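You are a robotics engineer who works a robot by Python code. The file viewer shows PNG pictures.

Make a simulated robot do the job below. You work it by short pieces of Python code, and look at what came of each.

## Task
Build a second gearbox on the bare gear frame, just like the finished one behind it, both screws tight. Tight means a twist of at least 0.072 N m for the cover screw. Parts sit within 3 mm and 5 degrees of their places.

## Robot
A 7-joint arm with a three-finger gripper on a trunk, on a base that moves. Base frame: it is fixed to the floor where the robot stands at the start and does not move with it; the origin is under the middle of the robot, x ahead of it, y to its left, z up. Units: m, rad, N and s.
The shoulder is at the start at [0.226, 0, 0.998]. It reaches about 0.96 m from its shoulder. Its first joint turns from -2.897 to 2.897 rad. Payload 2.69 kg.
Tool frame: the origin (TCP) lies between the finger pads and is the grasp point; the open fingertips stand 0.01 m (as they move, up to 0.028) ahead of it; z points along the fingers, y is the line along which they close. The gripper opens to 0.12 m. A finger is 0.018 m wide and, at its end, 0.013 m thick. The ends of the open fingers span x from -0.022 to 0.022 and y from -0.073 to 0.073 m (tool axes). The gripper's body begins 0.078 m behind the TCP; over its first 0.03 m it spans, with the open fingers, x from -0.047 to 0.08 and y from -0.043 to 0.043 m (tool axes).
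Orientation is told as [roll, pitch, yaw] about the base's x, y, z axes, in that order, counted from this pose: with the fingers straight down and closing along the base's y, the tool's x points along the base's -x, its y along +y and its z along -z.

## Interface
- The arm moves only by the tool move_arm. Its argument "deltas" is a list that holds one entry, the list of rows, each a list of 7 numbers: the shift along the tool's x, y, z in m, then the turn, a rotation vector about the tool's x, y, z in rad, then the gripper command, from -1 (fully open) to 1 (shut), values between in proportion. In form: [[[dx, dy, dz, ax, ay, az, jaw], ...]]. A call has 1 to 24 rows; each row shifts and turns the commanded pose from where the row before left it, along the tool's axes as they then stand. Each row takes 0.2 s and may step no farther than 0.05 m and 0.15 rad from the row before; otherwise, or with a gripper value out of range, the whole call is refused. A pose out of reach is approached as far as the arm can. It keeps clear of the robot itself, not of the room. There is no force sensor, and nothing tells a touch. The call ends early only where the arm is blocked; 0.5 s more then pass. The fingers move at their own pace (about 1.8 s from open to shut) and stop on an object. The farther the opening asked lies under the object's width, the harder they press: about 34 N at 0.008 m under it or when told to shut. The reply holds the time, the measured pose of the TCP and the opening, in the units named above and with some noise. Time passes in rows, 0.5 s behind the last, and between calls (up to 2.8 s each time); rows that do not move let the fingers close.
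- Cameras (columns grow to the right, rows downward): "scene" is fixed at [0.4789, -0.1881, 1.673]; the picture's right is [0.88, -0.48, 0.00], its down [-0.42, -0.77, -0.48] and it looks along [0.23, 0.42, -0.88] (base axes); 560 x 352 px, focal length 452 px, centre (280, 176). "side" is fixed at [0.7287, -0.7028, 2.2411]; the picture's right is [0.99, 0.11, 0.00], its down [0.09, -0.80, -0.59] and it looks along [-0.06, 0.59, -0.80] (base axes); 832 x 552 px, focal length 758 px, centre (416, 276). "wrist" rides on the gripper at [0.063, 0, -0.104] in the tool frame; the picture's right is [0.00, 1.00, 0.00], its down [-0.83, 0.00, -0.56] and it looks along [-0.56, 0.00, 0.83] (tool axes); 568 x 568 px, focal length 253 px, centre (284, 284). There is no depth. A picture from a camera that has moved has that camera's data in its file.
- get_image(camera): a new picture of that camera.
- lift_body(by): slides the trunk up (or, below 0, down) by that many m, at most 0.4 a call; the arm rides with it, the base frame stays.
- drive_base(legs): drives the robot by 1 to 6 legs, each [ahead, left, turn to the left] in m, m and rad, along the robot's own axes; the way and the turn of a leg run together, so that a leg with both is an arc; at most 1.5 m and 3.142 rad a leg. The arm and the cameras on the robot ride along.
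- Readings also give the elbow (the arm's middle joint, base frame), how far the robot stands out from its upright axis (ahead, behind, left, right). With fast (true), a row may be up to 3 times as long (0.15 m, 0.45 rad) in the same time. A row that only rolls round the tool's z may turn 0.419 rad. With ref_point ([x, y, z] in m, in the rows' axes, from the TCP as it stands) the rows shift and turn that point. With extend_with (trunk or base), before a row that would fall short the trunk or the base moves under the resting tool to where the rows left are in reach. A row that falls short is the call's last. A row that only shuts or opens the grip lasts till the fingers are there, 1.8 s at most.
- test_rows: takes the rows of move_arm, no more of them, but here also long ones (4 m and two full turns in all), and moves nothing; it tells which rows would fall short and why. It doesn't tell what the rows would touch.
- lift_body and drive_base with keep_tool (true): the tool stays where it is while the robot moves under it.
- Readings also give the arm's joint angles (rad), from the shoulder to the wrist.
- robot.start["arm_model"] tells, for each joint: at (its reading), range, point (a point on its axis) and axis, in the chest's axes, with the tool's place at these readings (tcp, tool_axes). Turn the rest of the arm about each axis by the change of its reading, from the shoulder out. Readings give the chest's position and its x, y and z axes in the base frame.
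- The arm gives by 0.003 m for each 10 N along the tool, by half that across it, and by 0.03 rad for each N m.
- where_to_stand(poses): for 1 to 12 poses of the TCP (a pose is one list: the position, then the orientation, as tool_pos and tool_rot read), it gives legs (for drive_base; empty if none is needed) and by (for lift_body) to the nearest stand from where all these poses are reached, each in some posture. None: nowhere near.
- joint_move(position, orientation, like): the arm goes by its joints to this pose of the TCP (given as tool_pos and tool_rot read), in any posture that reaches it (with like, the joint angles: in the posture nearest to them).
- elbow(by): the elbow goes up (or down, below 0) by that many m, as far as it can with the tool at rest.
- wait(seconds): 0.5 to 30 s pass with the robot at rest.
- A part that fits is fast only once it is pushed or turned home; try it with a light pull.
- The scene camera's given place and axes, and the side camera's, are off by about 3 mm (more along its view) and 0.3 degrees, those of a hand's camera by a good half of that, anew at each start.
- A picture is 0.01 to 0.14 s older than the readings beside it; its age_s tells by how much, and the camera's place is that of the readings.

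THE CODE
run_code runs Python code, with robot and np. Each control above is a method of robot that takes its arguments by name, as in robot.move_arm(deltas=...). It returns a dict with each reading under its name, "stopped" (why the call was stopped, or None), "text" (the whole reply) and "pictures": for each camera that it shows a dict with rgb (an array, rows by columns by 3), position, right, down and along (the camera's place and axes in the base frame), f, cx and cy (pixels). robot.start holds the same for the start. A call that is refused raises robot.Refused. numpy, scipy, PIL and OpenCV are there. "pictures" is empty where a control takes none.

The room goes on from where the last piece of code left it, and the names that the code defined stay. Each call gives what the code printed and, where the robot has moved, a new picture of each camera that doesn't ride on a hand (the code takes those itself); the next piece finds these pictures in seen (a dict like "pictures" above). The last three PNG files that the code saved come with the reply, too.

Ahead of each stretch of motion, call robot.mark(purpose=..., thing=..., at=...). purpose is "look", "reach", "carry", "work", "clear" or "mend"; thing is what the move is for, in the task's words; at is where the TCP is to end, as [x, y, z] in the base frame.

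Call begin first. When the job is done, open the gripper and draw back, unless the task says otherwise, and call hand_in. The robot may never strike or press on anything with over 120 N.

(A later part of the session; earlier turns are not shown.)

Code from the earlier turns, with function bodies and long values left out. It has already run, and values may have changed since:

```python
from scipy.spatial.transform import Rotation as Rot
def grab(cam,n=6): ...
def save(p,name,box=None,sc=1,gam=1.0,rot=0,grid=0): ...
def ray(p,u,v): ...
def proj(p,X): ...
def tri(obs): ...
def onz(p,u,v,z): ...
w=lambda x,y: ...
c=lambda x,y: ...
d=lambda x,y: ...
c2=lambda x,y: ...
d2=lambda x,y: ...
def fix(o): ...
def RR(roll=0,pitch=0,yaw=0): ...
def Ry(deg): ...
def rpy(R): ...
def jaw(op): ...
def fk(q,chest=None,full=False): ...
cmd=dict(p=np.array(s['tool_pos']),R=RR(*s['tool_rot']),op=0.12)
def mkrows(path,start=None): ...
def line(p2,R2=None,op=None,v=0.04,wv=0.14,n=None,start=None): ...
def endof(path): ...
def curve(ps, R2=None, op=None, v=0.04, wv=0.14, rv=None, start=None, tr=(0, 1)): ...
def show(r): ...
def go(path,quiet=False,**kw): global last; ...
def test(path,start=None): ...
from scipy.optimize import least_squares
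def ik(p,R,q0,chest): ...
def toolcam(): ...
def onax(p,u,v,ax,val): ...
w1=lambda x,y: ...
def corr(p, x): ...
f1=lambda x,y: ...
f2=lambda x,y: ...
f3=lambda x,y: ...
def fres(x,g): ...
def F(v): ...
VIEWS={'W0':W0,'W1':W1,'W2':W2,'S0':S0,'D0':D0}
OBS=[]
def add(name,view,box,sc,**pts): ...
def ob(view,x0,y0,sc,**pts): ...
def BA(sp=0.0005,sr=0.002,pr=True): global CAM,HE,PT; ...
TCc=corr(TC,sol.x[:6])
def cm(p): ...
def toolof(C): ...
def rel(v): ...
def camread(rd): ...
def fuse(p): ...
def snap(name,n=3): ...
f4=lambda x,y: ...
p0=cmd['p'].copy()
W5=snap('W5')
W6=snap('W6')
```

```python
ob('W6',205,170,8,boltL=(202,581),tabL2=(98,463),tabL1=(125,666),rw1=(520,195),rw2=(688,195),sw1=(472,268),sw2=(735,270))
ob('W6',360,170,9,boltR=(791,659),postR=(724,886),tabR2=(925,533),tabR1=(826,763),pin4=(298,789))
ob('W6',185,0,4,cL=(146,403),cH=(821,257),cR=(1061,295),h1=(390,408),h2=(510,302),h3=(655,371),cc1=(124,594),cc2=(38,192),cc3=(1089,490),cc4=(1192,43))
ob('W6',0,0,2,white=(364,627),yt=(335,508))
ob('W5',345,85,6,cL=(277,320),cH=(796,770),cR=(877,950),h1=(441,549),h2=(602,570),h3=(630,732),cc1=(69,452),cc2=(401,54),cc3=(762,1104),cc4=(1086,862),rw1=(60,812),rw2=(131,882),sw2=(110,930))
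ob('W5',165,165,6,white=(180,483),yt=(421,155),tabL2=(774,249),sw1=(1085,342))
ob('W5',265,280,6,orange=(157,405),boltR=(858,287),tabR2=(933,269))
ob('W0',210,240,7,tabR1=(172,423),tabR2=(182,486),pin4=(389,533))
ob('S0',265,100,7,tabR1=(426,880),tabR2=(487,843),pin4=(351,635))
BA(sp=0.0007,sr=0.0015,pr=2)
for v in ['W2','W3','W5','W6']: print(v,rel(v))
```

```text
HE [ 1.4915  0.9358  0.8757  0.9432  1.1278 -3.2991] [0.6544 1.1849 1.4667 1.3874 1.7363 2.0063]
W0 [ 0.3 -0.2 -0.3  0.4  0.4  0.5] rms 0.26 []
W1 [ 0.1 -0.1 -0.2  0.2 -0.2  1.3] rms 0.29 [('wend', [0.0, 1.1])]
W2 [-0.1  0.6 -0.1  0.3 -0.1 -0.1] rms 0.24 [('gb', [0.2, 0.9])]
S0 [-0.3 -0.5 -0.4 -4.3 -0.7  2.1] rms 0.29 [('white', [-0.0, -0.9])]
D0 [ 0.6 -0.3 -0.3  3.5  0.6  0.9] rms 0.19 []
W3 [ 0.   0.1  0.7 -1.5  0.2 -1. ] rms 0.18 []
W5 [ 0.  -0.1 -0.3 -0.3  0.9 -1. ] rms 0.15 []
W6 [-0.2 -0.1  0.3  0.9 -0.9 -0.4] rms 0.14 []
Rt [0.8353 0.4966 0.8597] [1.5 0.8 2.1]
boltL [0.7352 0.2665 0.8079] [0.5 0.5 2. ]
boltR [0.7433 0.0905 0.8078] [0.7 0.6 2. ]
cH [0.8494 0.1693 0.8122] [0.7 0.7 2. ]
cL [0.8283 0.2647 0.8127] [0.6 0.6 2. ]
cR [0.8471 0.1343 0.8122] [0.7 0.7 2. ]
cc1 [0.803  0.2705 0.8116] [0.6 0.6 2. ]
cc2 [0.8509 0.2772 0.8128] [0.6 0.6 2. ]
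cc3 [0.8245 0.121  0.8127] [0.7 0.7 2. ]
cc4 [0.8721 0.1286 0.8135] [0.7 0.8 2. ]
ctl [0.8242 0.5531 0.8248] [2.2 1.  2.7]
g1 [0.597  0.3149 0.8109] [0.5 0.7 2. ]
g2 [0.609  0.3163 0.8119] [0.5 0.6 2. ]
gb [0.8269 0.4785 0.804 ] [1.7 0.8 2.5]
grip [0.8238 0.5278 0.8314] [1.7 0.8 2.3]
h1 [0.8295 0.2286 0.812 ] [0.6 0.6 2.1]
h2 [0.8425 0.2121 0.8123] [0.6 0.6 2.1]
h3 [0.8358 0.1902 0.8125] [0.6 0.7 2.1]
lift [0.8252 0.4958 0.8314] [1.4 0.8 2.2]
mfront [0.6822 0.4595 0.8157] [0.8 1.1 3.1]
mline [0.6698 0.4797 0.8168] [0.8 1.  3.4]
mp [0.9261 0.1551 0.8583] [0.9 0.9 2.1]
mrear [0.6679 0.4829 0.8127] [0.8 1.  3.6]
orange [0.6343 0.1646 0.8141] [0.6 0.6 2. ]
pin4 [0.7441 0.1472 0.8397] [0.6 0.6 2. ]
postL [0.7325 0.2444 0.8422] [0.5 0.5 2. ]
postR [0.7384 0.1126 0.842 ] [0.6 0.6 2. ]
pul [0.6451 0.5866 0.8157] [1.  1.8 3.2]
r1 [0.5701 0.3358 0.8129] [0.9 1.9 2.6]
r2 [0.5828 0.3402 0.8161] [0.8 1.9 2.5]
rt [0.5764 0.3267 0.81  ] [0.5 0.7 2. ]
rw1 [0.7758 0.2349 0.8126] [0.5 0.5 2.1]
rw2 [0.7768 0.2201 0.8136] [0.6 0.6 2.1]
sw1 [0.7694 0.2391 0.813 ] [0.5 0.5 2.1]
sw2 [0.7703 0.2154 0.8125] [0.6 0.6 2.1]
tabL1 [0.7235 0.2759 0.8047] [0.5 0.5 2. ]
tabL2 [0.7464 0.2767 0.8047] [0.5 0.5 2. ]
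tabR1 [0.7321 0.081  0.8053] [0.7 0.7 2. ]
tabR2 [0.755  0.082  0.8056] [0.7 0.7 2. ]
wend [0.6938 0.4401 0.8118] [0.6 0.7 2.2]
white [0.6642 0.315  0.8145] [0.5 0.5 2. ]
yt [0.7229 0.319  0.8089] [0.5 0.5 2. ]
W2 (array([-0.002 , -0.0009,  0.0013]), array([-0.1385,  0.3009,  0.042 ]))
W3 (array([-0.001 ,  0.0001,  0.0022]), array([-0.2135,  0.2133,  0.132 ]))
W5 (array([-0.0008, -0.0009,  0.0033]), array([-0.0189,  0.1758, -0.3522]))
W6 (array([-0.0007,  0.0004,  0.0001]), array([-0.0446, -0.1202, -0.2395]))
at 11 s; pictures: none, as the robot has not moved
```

```python
FY=np.arctan2(PT['boltR'][0]-PT['boltL'][0],PT['boltL'][1]-PT['boltR'][1]);print(np.degrees(FY))
FO_=(PT['postL']+PT['postR'])/2
RF=Rot.from_euler('z',FY).as_matrix()
def tof(X): return np.round((RF.T@(np.asarray(X)-[FO_[0],FO_[1],0.802]))*1e3,2)
g=lambda x,y:(205+x/8,170+y/8)
C=CAM['W6']
for nm,a in dict(rwout=(600,193),rwin=(600,220),swLo=(462,275),swLi=(484,275),swRi=(726,275),swRo=(748,275),swLo2=(466,430),swLi2=(487,430),swRi2=(722,430)).items(): print(nm,tof(onz(C,*g(*a),0.8128)))
print('front W0',tof(onz(CAM['W0'],210+668/7,240+474/7,0.8128)),'W1',tof(onz(CAM['W1'],120+635/8,230+245/8,0.8128)))
for k in ['postL','postR','pin4','boltL','boltR']: print(k,tof(PT[k]))
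for zt in (0.019,0.020,0.021):
    a=onax(TCc,*g(615,515),2,zt);b=onax(TCc,*g(613,880),2,zt);l=onax(TCc,*g(467,510),2,zt+0.004);r_=onax(TCc,*g(765,510),2,zt+0.004);wm=onax(TCc,*g(614,1040),2,zt+0.0075)
    print(zt,a*1e3,b*1e3,l*1e3,r_*1e3,wm*1e3)
print('rear bottom',onax(TCc,*g(615,433),2,0.035))
p,R=toolof(C);print(tof(p),np.degrees(rpy(R)))
```

```text
2.6362963059053146
rwout [43.28 47.47 10.8 ]
rwin [40.94 47.49 10.8 ]
swLo [36.05 59.98 10.8 ]
swLi [36.05 57.99 10.8 ]
swRi [36.12 36.13 10.8 ]
swRo [36.12 34.14 10.8 ]
swLo2 [21.54 60.23 10.8 ]
swLi2 [21.55 58.25 10.8 ]
swRi2 [21.61 36.09 10.8 ]
front W0 [11.38 48.39 10.8 ] W1 [11.26 46.02 10.8 ]
postL [ 0.09 65.99 40.24]
postR [ -0.09 -65.99  39.99]
pin4 [  7.14 -31.69  37.68]
boltL [ 3.82 87.92  5.94]
boltR [  3.82 -88.2    5.85]
0.019 [11.1865 -0.0968 19.    ] [-16.3294  -0.1978  19.    ] [ 9.815  -9.8127 23.    ] [ 9.9393  9.6925 23.    ] [-36.2528  -0.1625  26.5   ]
0.02 [10.7721 -0.1037 20.    ] [-16.9712  -0.2056  20.    ] [ 9.403  -9.8972 24.    ] [ 9.5282  9.7641 24.    ] [-37.0121  -0.1695  27.5   ]
0.021 [10.3578 -0.1107 21.    ] [-17.6129  -0.2133  21.    ] [ 8.9909 -9.9816 25.    ] [ 9.1172  9.8356 25.    ] [-37.7715  -0.1766  28.5   ]
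rear bottom [ 0.0107 -0.0002  0.035 ]
[27.92 45.68 93.07] [   0.0499    0.118  -177.5394]
at 11 s; pictures: none, as the robot has not moved
```

```python
p=cmd['p']+RF@np.array([0.0018,0.0013,0]);p[2]=0.852
r=go(line(p,Ry(-177.15),v=0.015))
W7=snap('W7');save(W7,'w.png',(185,190,345,330),7,0.8);save(W7,'w2.png',None,2,0.8)
```

```text
t 12.5 pos [0.7622 0.2259 0.8523] rot [   0.11    0.23 -177.22] op 0.0199 stop None
  err mm [-1.5 -0.5  0.3] deg [-0.1  -0.23 -0.07] q [0.986, 1.861, -1.504, 2.04, -1.286, 1.497, 1.007] chest [0.2353, 0.1984, 0.9985]
at 12 s; pictures: scene, side, w.png, w2.png
```

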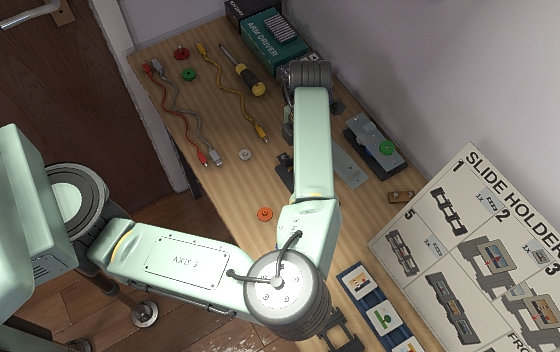

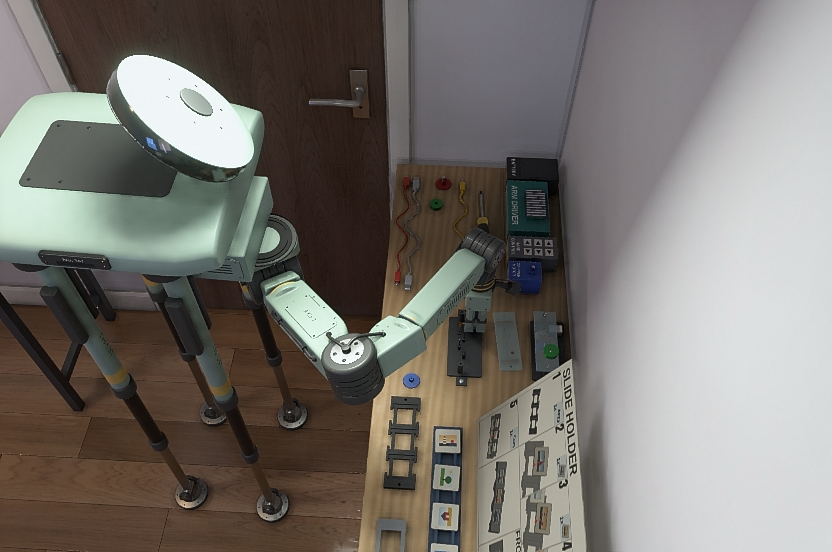

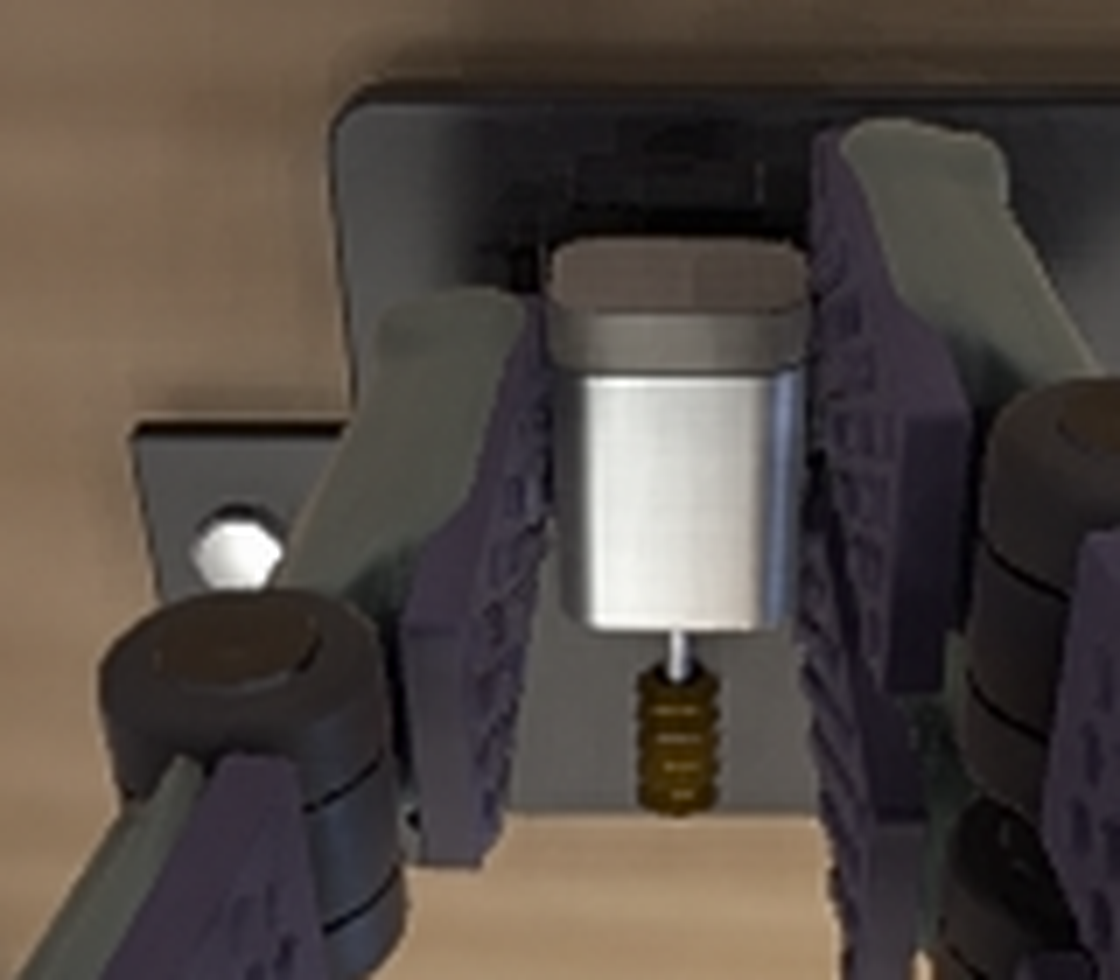

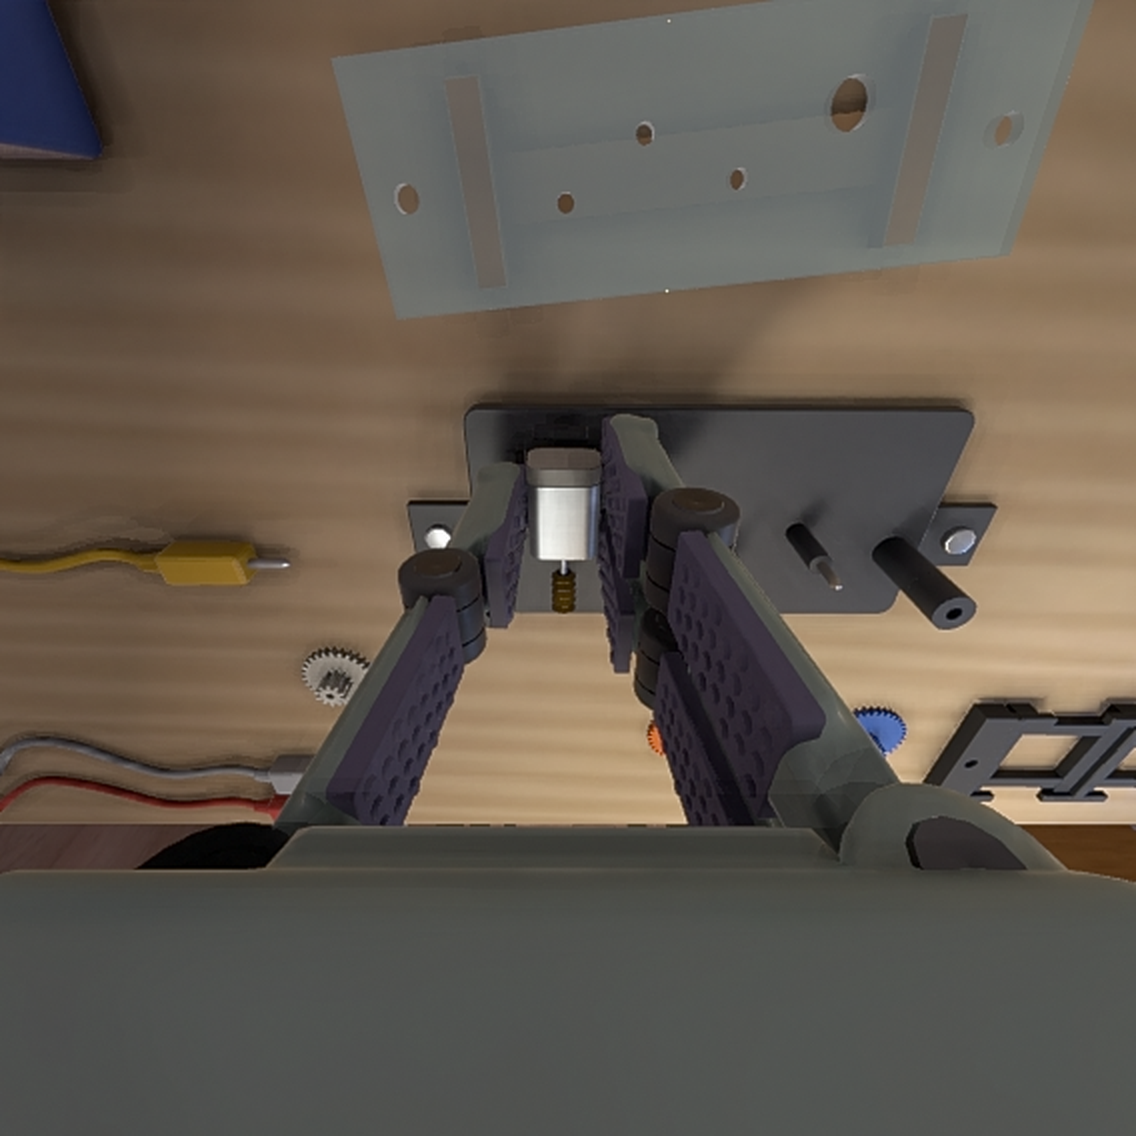

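```python
from scipy.ndimage import map_coordinates
def gray(p):
    if 'g' not in p: p['g']=np.asarray(p['rgb'],float).mean(2)
    return p['g']
def rays(p,U,V):
    return p['along']+p['right']*((U-p['cx'])/p['f'])[...,None]+p['down']*((V-p['cy'])/p['f'])[...,None]
def samp(img,uv): return map_coordinates(img,[uv[...,1]-0.5,uv[...,0]-0.5],order=1,mode='nearest')
def track(name,v,h=6,sr=5,refs=None):
    X=PT[name];C=CAM[v];uv=proj(C,X)
    if not(12<uv[0]<556 and 12<uv[1]<405) or (X-C['position'])@C['along']<0.03: return None
    cand=[o for o in OBS if o[0]==name and o[1]!=v and o[1][0]=='W' and (refs is None or o[1] in refs)]
    if not cand: return None
    dv=X-C['position']
    cand.sort(key=lambda o:np.linalg.norm(X-CAM[o[1]]['position']-dv))
    o=cand[0];Cr=CAM[o[1]];Xr=onz(Cr,o[2],o[3],X[2]);uv=proj(C,Xr)
    gx,gy=np.meshgrid(np.arange(-h,h+1.),np.arange(-h,h+1.))
    D=rays(C,uv[0]+gx,uv[1]+gy);P=C['position']+D*((X[2]-C['position'][2])/D[...,2])[...,None]
    T=samp(gray(VIEWS[o[1]]),proj(Cr,P));wt=np.exp(-(gx**2+gy**2)/(2*(h*0.7)**2))
    def nz(a): a=a-(a*wt).sum()/wt.sum();return a/np.sqrt((a*a*wt).sum()+1e-9)
    T=nz(T);I=gray(VIEWS[v])
    def sc(d): return (T*nz(samp(I,np.stack([uv[0]+gx+d[0],uv[1]+gy+d[1]],-1)))*wt).sum()
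    best=max(((sc((a,b)),a,b) for a in range(-sr,sr+1) for b in range(-sr,sr+1)));d=np.array(best[1:],float)
    for st in (0.5,0.25,0.1,0.05):
        best=max(((sc(d+[a*st,b*st]),a,b) for a in (-1,0,1) for b in (-1,0,1)));d=d+np.array(best[1:])*st
    return uv+d,best[0]
def pnp(v,pr=True):
    O=[o for o in OBS if o[1]==v and o[0] in PT];X=np.array([PT[o[0]] for o in O]);uv=np.array([o[2:] for o in O])
    f=lambda x:np.r_[((proj(corr(VIEWS[v],x+HE),X)-uv)/0.25).ravel(),x[:3]/0.001,x[3:]/0.002]
    so=least_squares(f,np.zeros(6),x_scale=1e-3,loss='cauchy',f_scale=2);CAM[v]=corr(VIEWS[v],so.x+HE)
    e=proj(CAM[v],X)-uv
    if pr: print(v,'n',len(O),np.round(so.x*1e3,1),{o[0]:round(float(np.linalg.norm(a)),2) for o,a in zip(O,e)})
    return O,e
def locate(v,names=None,thr=0.88,pr=True):
    global OBS
    for n in (names or LM):
        if n not in PT or any(o[0]==n and o[1]==v for o in OBS): continue
        t=track(n,v)
        if t and t[1]>thr: OBS.append((n,v,*t[0]))
    if sum(o[1]==v for o in OBS)<2: print('few points');return
    O,e=pnp(v,False)
    bad=[o for o,a in zip(O,e) if np.linalg.norm(a)>1.0]
    OBS=[o for o in OBS if o not in bad];pnp(v,pr)
    p,R=toolof(CAM[v]);print('  TCP in frame',tof(p),np.round(np.degrees(rpy(R)),2),'off cmd',np.round((p-VIEWS[v]['cmd']['p'])*1e3,2),'dropped',[b[0] for b in bad])
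LM=['boltL','boltR','postL','postR','tabL1','tabL2','tabR1','tabR2','cH','cL','cR','h1','h2','h3','cc1','cc2','cc3','cc4','white','yt','g1','g2','lift','grip','Rt']
locate('W7');BA(sp=0.0007,sr=0.0015)
for v in ['W6','W7']:
    p,R=toolof(CAM[v]);print(tof(p),np.degrees(rpy(R)))
FO_=(PT['postL']+PT['postR'])/2
for nm,a in dict(rwin=(600,220),swLi=(484,275),swRi=(726,275)).items(): print(nm,tof(onz(CAM['W6'],*g(*a),PT['rw1'][2])))
print(PT['rw1'],PT['tabL2'])
```

```text
W7 n 13 [ 0.1 -0.3  0.1  0.7  0.2  1. ] {'boltR': 0.19, 'postR': 0.04, 'tabL2': 0.22, 'tabR1': 0.14, 'tabR2': 0.21, 'cL': 0.31, 'h1': 0.23, 'h2': 0.2, 'h3': 0.11, 'cc1': 0.47, 'cc2': 0.25, 'white': 0.38, 'yt': 0.86}
  TCP in frame [29.33 45.99 51.74] [   0.11    0.15 -177.45] off cmd [-1.08 -0.61  1.74] dropped ['boltL', 'cH']
HE [ 1.4965  0.9108  0.8531  0.878   1.0545 -3.2132] [0.6187 1.1619 1.4573 1.2893 1.7013 1.986 ]
W0 [ 0.3 -0.1 -0.3  0.4  0.5  0.4] rms 0.27 []
W1 [ 0.1 -0.1 -0.2  0.3 -0.1  1.3] rms 0.29 [('wend', [0.0, 1.0])]
W2 [-0.1  0.6 -0.1  0.2 -0.1 -0. ] rms 0.24 [('gb', [0.2, 0.9])]
S0 [-0.3 -0.5 -0.4 -4.3 -0.8  2.1] rms 0.29 [('white', [0.0, -1.0])]
D0 [ 0.7 -0.4 -0.3  3.6  0.5  1. ] rms 0.19 []
W3 [ 0.   0.1  0.7 -1.5  0.1 -1. ] rms 0.19 []
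W5 [ 0.  -0.  -0.3 -0.3  0.7 -1.2] rms 0.16 []
W6 [-0.2  0.   0.3  0.8 -0.8 -0.6] rms 0.14 []
W7 [ 0.1 -0.2  0.1  0.2 -0.1  0.5] rms 0.12 []
[27.85 45.74 93.15] [   0.048     0.1094 -177.5308]
[29.27 46.03 51.89] [   0.0744    0.1171 -177.4374]
rwin [40.89 47.49 10.75]
swLi [35.99 58.01 10.75]
swRi [36.06 36.13 10.75]
[0.7757 0.235  0.8128] [0.7463 0.2768 0.8049]
at 12 s; pictures: none, as the robot has not moved
```

```python
p=cmd['p']+RF@np.array([0.00045,0.0009,-0.002])
pa=line(p,n=1)+line(p+[0,0,-0.0105],n=3,start=dict(p=p,R=cmd['R'],op=cmd['op']))
r=go(pa)
W8=snap('W8');locate('W8');save(W8,'w.png',(185,190,345,330),7,0.55)
```

```text
t 13.6 pos [0.7618 0.227  0.8423] rot [  -0.11    0.06 -177.16] op 0.0199 stop None
  err mm [-2.3 -0.3  2.8] deg [ 0.12 -0.05 -0.01] q [0.981, 1.833, -1.518, 2.046, -1.316, 1.496, 1.016] chest [0.2367, 0.1972, 0.9995]
W8 n 14 [-0.4 -0.   0.2  1.7 -0.4  0.3] {'boltR': 0.11, 'postR': 0.12, 'tabL2': 0.16, 'tabR1': 0.13, 'tabR2': 0.17, 'cH': 1.0, 'cL': 0.22, 'h1': 0.04, 'h2': 0.1, 'h3': 0.12, 'cc1': 0.34, 'cc2': 0.27, 'white': 0.12, 'yt': 0.42}
  TCP in frame [29.61 47.02 41.7 ] [  -0.13    0.09 -177.4 ] off cmd [-1.32 -0.43  4.2 ] dropped []
at 14 s; pictures: scene, side, w.png
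```

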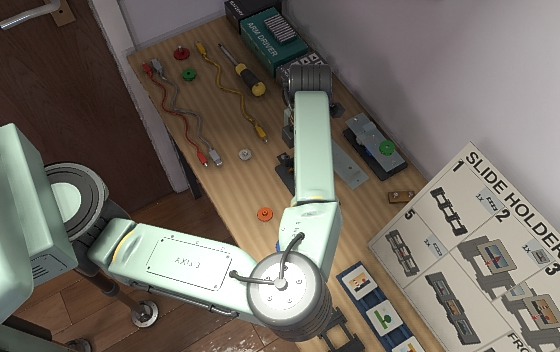

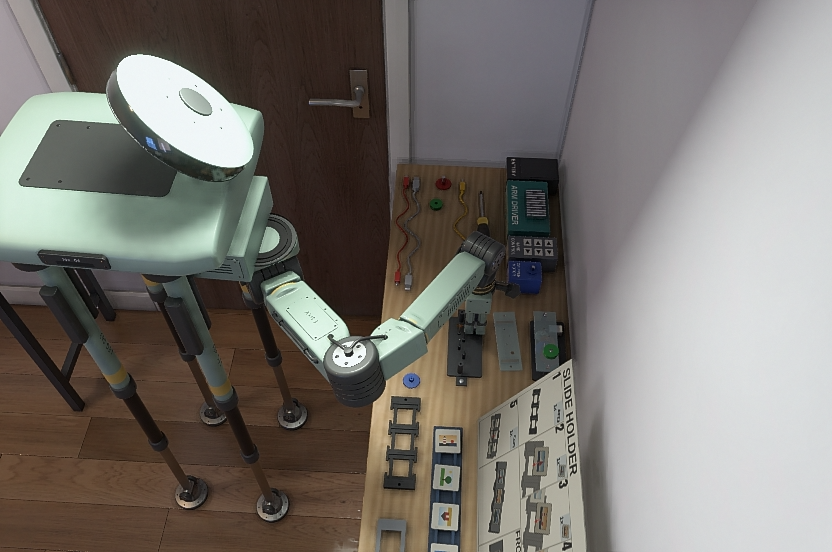

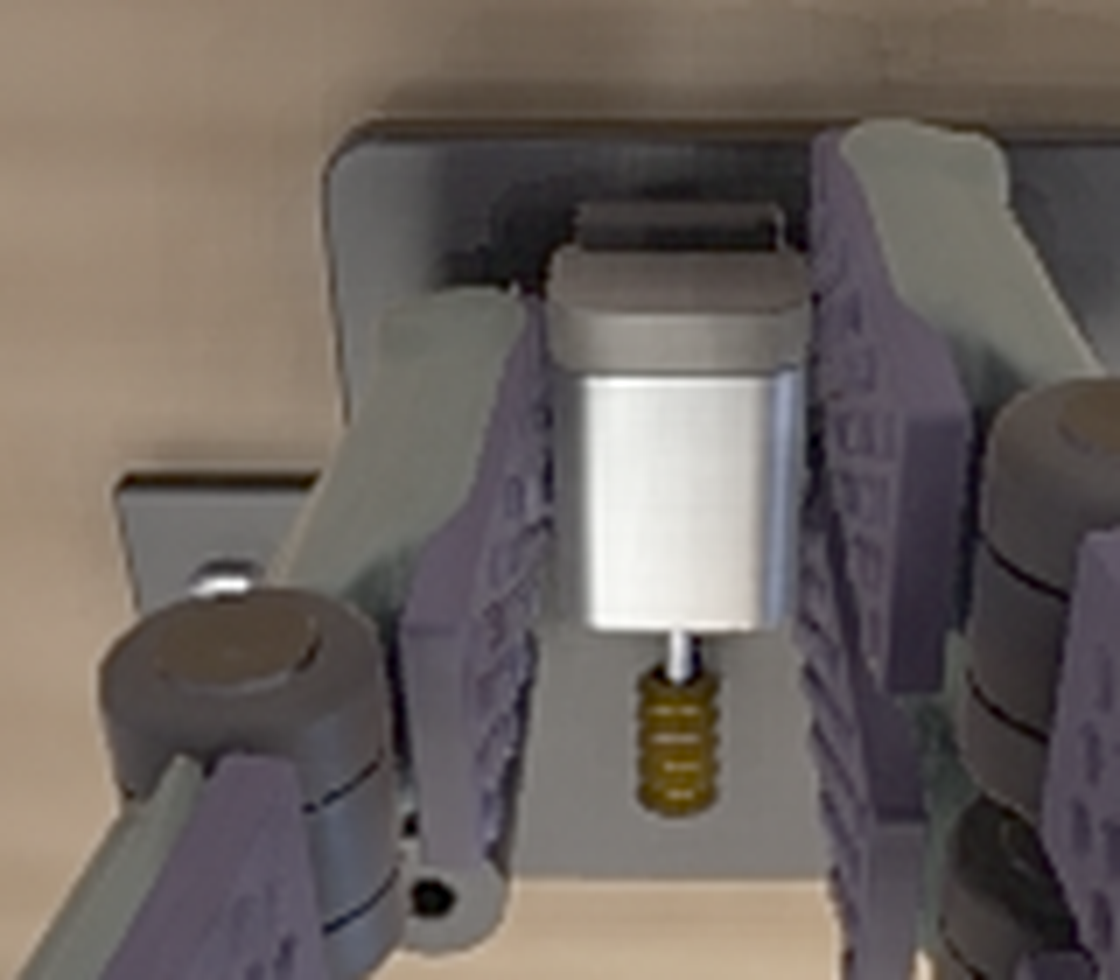

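```python
for zz in (0.805,0.806,0.807,0.808,0.809):
    print(zz,tof(onz(CAM['W6'],*g(1000,128),zz)),tof(onz(CAM['W0'],210+500/7,240+557/7,zz)),tof(onz(CAM['W1'],120+500/8,230+370/8,zz)),'| far',tof(onz(CAM['W8'],185+680/7,190+879/7,zz)),tof(onz(CAM['W6'],360+300/9,170+950/9,zz)),tof(onz(CAM['W0'],210+600/7,240+359/7,zz)),tof(onz(CAM['W1'],120+500/8,230+86/8,zz)))
save(W8,'w.png',(380,190,520,340),7,0.6)
```

```text
0.805 [47.13 11.32  3.  ] [48.77 -3.15  3.  ] [48.04  2.31  3.  ] | far [-29.96  47.1    3.  ] [-28.83 -52.99   3.  ] [-25.46  29.25   3.  ] [-25.46  21.98   3.  ]
0.806 [47.35 11.49  4.  ] [47.88 -3.09  4.  ] [47.44  2.81  4.  ] | far [-29.1   47.09   4.  ] [-28.22 -52.48   4.  ] [-26.18  29.23   4.  ] [-25.88  22.43   4.  ]
0.807 [47.57 11.66  5.  ] [46.99 -3.04  5.  ] [46.84  3.31  5.  ] | far [-28.24  47.08   5.  ] [-27.6  -51.97   5.  ] [-26.89  29.2    5.  ] [-26.31  22.88   5.  ]
0.808 [47.78 11.84  6.  ] [46.1  -2.99  6.  ] [46.23  3.81  6.  ] | far [-27.39  47.07   6.  ] [-26.99 -51.46   6.  ] [-27.6   29.17   6.  ] [-26.74  23.33   6.  ]
0.809 [48.   12.01  7.  ] [45.21 -2.94  7.  ] [45.63  4.31  7.  ] | far [-26.53  47.06   7.  ] [-26.38 -50.95   7.  ] [-28.31  29.15   7.  ] [-27.16  23.79   7.  ]
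at 14 s; pictures: w.png
```

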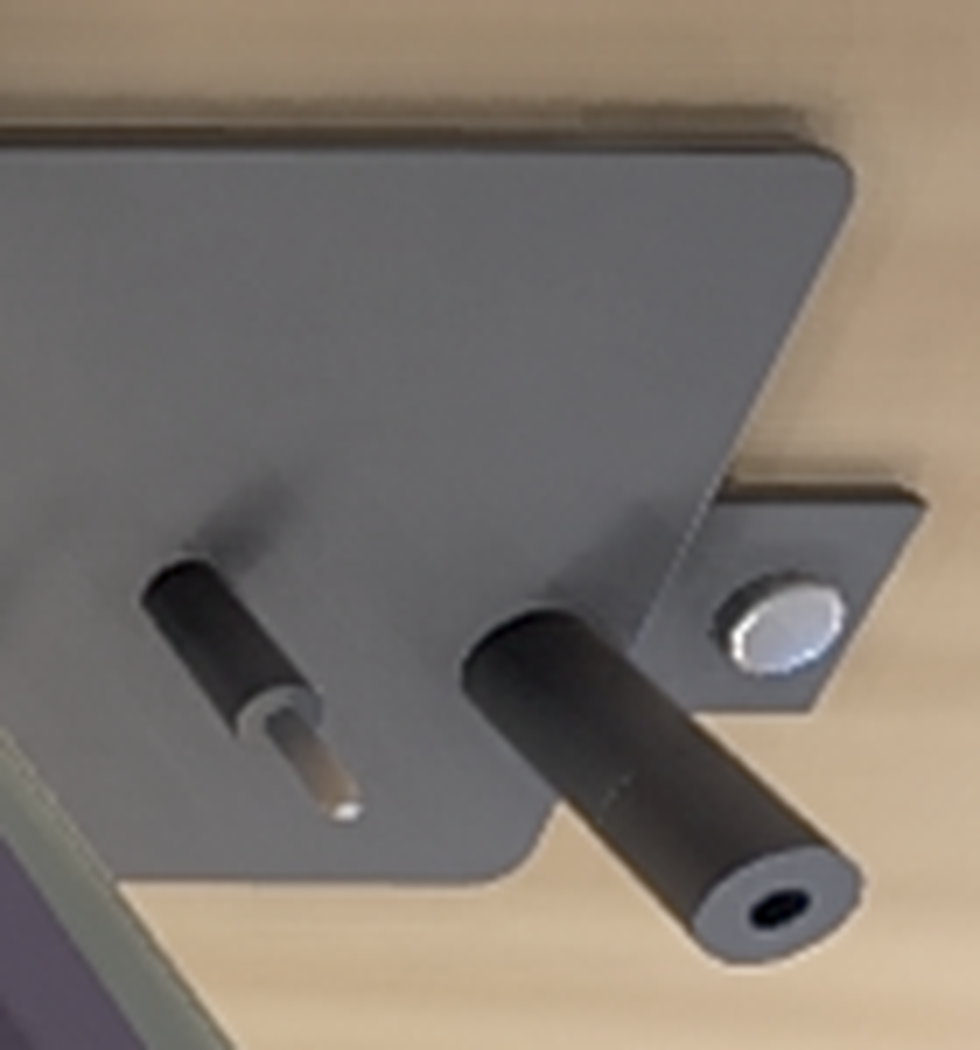

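```python
robot.mark(purpose='work',thing='motor',at=[0.762,0.227,0.839])
r=go(line(cmd['p']+[0,0,-0.004],n=2))
W9=snap('W9');locate('W9');save(W9,'w.png',(185,190,345,330),7,0.55)
```

```text
t 14.2 pos [0.7618 0.2271 0.8423] rot [   0.      0.11 -177.39] op 0.0199 stop None
  err mm [-2.3 -0.2  6.8] deg [ 0.01 -0.11 -0.24] q [0.977, 1.833, -1.52, 2.042, -1.316, 1.496, 1.016] chest [0.2345, 0.1983, 0.9995]
W9 n 13 [ 0.2 -0.1 -0.2  1.2  0.6 -1.5] {'boltR': 0.25, 'postR': 0.1, 'tabL2': 0.09, 'tabR1': 0.1, 'tabR2': 0.12, 'cL': 0.23, 'h1': 0.01, 'h2': 0.23, 'h3': 0.13, 'cc1': 0.35, 'cc2': 0.1, 'white': 0.12, 'yt': 0.23}
  TCP in frame [29.59 47.15 41.68] [  -0.03    0.06 -177.42] off cmd [-1.35 -0.31  8.18] dropped ['cH']
at 14 s; pictures: scene, side, w.png
```

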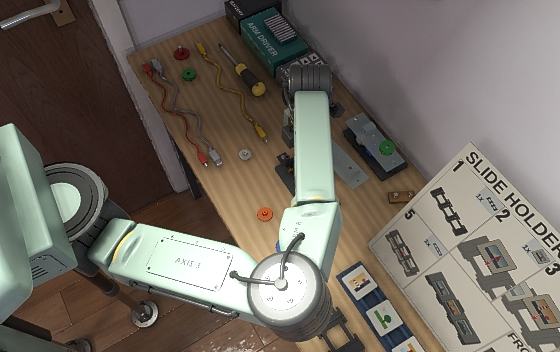

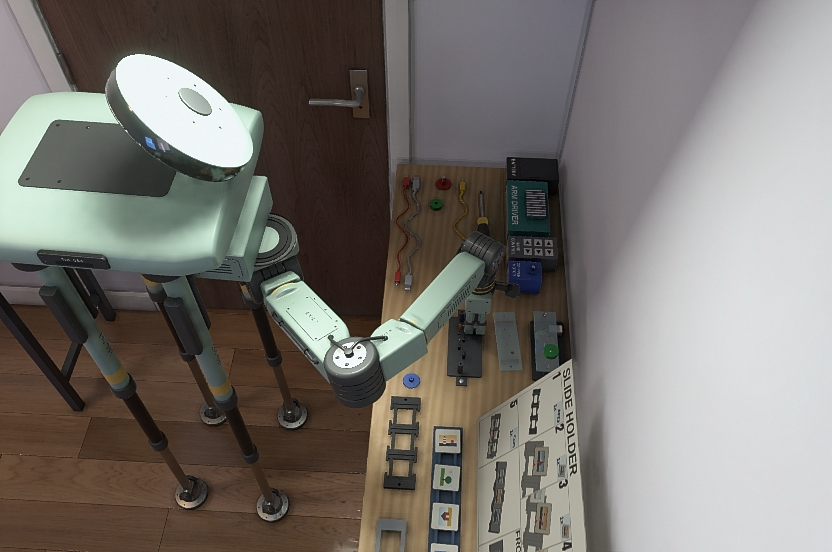

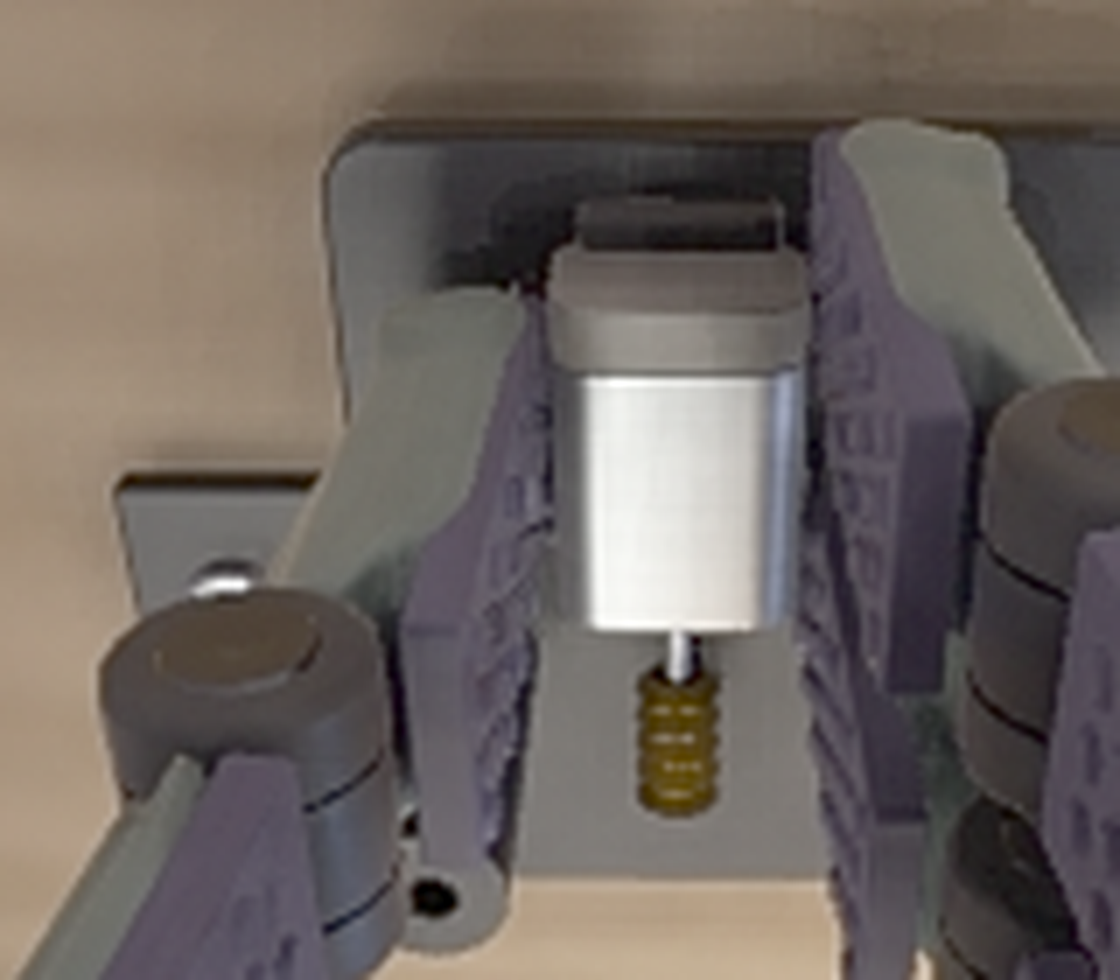

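```python
robot.mark(purpose='clear',thing='motor',at=[0.762,0.227,0.89])
p=cmd['p']+[0,0,0.0062]
r=go([(p,cmd['R'],0.012),(p,cmd['R'],0.027)])
W10=snap('W10');locate('W10');save(W10,'w.png',(185,190,345,330),7,0.55)
```

```text
t 14.9 pos [0.7629 0.2286 0.8421] rot [   0.      0.11 -177.39] op 0.0264 stop None
  err mm [-1.2  1.3  0.4] deg [ 0.01 -0.11 -0.24] q [0.977, 1.834, -1.518, 2.042, -1.314, 1.496, 1.018] chest [0.2356, 0.1979, 0.999]
W10 n 13 [-0.  -0.2  0.6 -0.8  0.1 -1.9] {'boltR': 0.16, 'postL': 0.96, 'postR': 0.06, 'tabL2': 0.26, 'tabR1': 0.15, 'tabR2': 0.17, 'cL': 0.14, 'h1': 0.04, 'h2': 0.11, 'h3': 0.11, 'cc1': 0.27, 'cc2': 0.15, 'yt': 0.46}
  TCP in frame [30.28 48.15 41.47] [  -0.08   -0.04 -177.41] off cmd [-0.7   0.73  1.77] dropped ['cH']
at 15 s; pictures: scene, side, w.png
```

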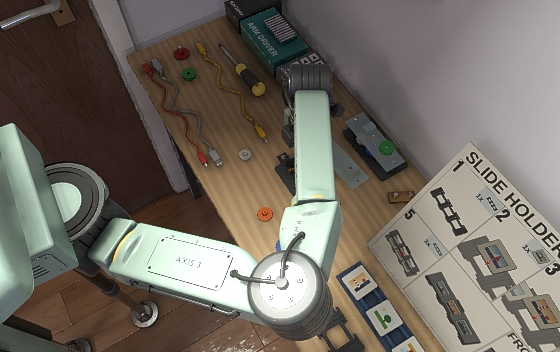

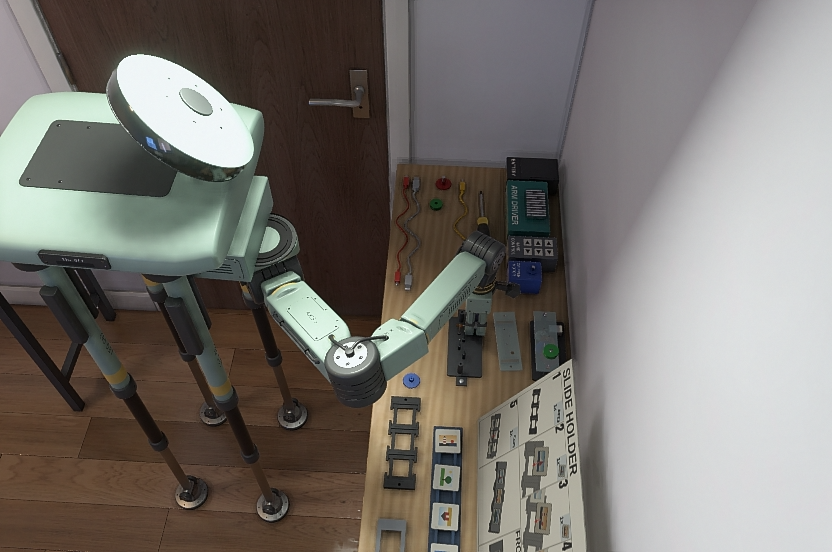

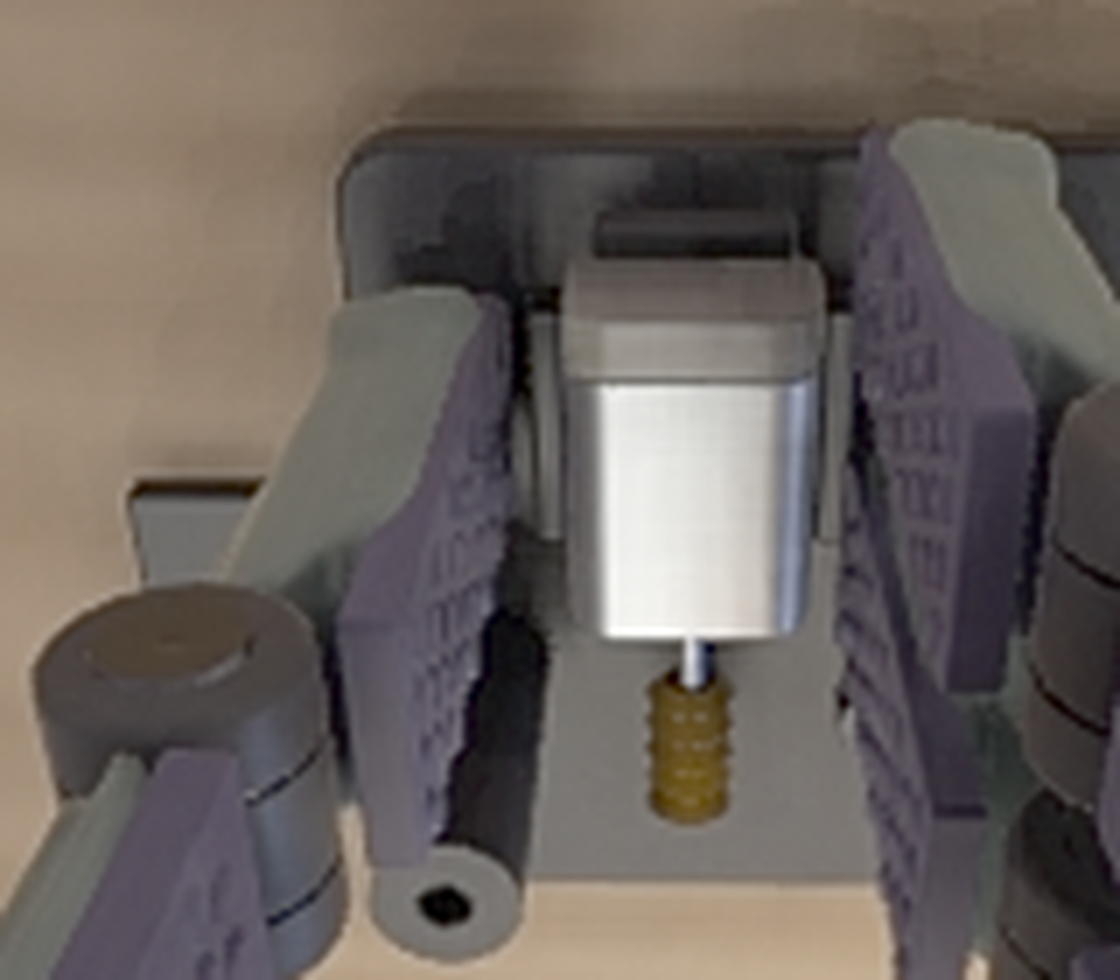

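```python
g5=lambda x,y:(165+x/6,165+y/6)
for zz in (0.805,0.807):
    pp=np.array([onz(CAM['W5'],*g5(*a),zz) for a in [(93,440),(304,470),(220,549),(130,520),(110,392),(280,520)]])
    print(zz,np.linalg.norm(pp[:,:2]-PT['white'][:2],axis=1))
robot.mark(purpose='reach',thing='white gear',at=[0.664,0.315,0.829])
p0=cmd['p'].copy()
pa=line(p0+[0,0,0.045],v=0.025)
pa+=curve([p0+[0,0,0.085],(0.69,0.29,0.92),(0.665,0.315,0.872)],Ry(-100),0.042,start=endof(pa),v=0.03)
r=go(pa)
W11=snap('W11');locate('W11');save(W11,'w.png',None,2,0.8)
```

```text
0.805 [0.0155 0.0155 0.0156 0.0165 0.015  0.0149]
0.807 [0.0148 0.016  0.0146 0.0152 0.015  0.0146]
t 17.9 pos [0.6628 0.3155 0.8715] rot [  0.11  -0.06 -99.87] op 0.0419 stop None
  err mm [-2.2  0.5 -0.5] deg [-0.08 -0.1   0.13] q [0.834, 1.763, -1.328, 2.281, -1.269, 1.625, 0.082] chest [0.2357, 0.1979, 0.9991]
few points
at 18 s; pictures: scene, side, w.png
```

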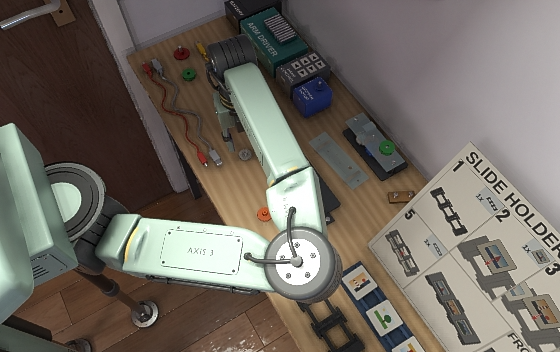

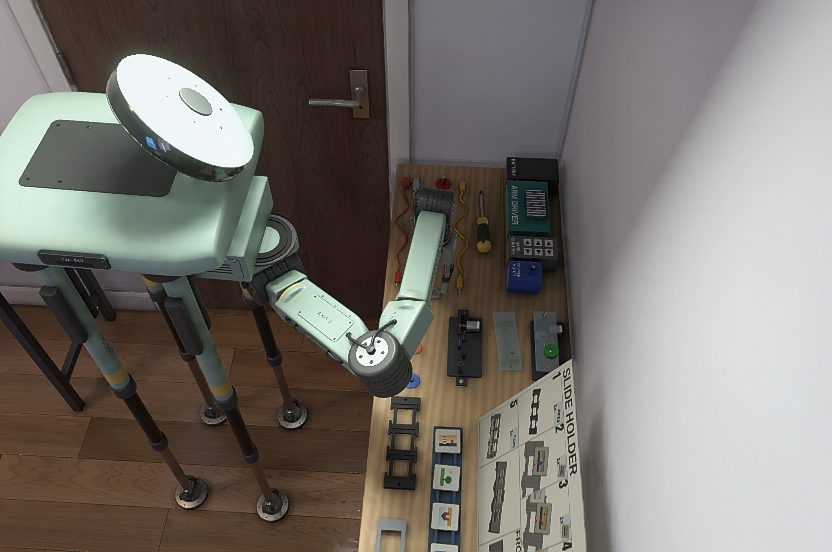

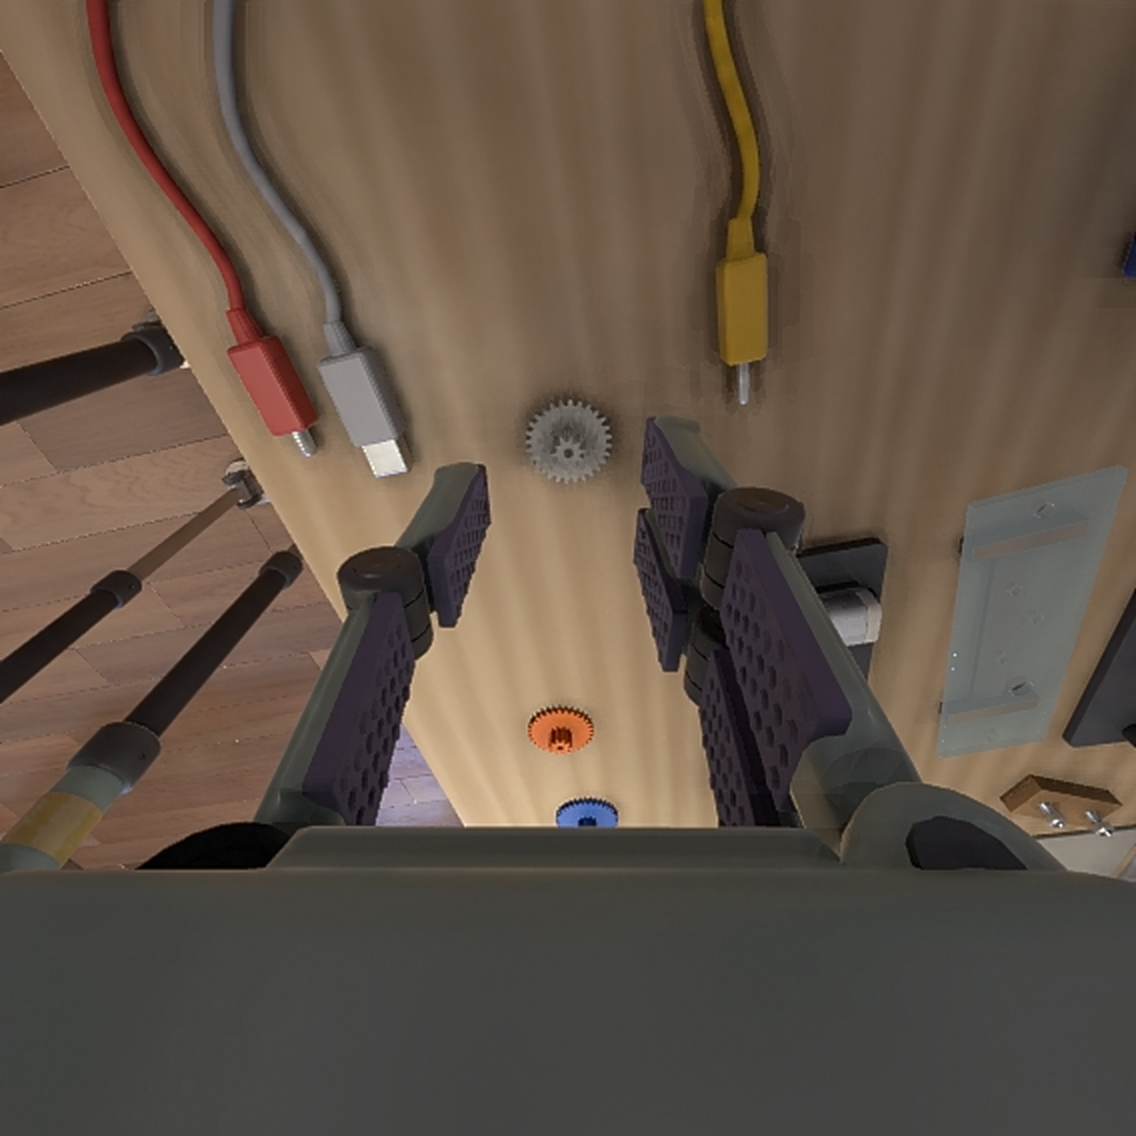

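```python
save(W11,'w.png',(150,165,390,260),5,0.8)
save(W11,'w2.png',(490,375,568,430),14,0.8)
save(W11,'w3.png',(255,340,320,415),12,0.8)
for n in LM: 
    t=track(n,'W11');print(n,t, None if t is None else t[0]-proj(CAM['W11'],PT[n]))
```

```text
boltL (array([387.9315, 270.142 ]), np.float64(0.46947796984214396)) [1.9742 1.8542]
boltR (array([388.4878, 396.6012]), np.float64(0.2164134409116748)) [ 3.3486 -2.5252]
postL (array([391.1396, 322.864 ]), np.float64(0.4341496011662317)) [-5.6758  2.1875]
postR None None
tabL1 (array([364.0835, 259.9511]), np.float64(0.4554667676148968)) [-5.1669  2.1698]
tabL2 (array([400.3775, 251.9907]), np.float64(0.7655637107636041)) [-0.1816 -0.2341]
tabR1 (array([376.1602, 408.4742]), np.float64(0.3934920601589706)) [1.9304 5.9058]
tabR2 (array([394.0479, 394.394 ]), np.float64(0.434991272473975)) [-0.3312 -6.03  ]
cH (array([509.9392, 343.0555]), np.float64(0.7844124302713951)) [0.3326 0.0243]
cL (array([520.9226, 253.9939]), np.float64(0.5259022528612158)) [-0.2371 -0.7716]
cR (array([495.3914, 367.0056]), np.float64(0.33350076293574094)) [-0.4133 -0.7593]
h1 (array([507.9174, 296.8411]), np.float64(0.5688445964446014)) [1.4203 2.4914]
h2 (array([518.129, 310.113]), np.float64(0.6306514049885706)) [0.666  1.8893]
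h3 (array([499.7655, 325.9064]), np.float64(0.4943743552357839)) [-1.1082 -2.7882]
cc1 (array([483.9637, 253.1105]), np.float64(0.80634799761702)) [-0.9325  0.8187]
cc2 None None
cc3 (array([474.7044, 384.8311]), np.float64(0.818021970083173)) [5.7184 5.9962]
cc4 (array([523.5075, 367.1839]), np.float64(0.5516988986846797)) [ 1.6251 -2.484 ]
white (array([284.6904, 226.6051]), np.float64(0.9325199626735551)) [1.4685 0.1749]
yt (array([372.2408, 204.9669]), np.float64(0.8484467252566151)) [1.0342 2.1429]
g1 (array([186.9319, 236.4195]), np.float64(0.6598684418494458)) [-1.3842 -3.6482]
g2 (array([204.2963, 234.7211]), np.float64(0.5589564718468586)) [ 0.6083 -1.341 ]
lift None None
grip None None
Rt None None
at 18 s; pictures: w.png, w2.png, w3.png
```

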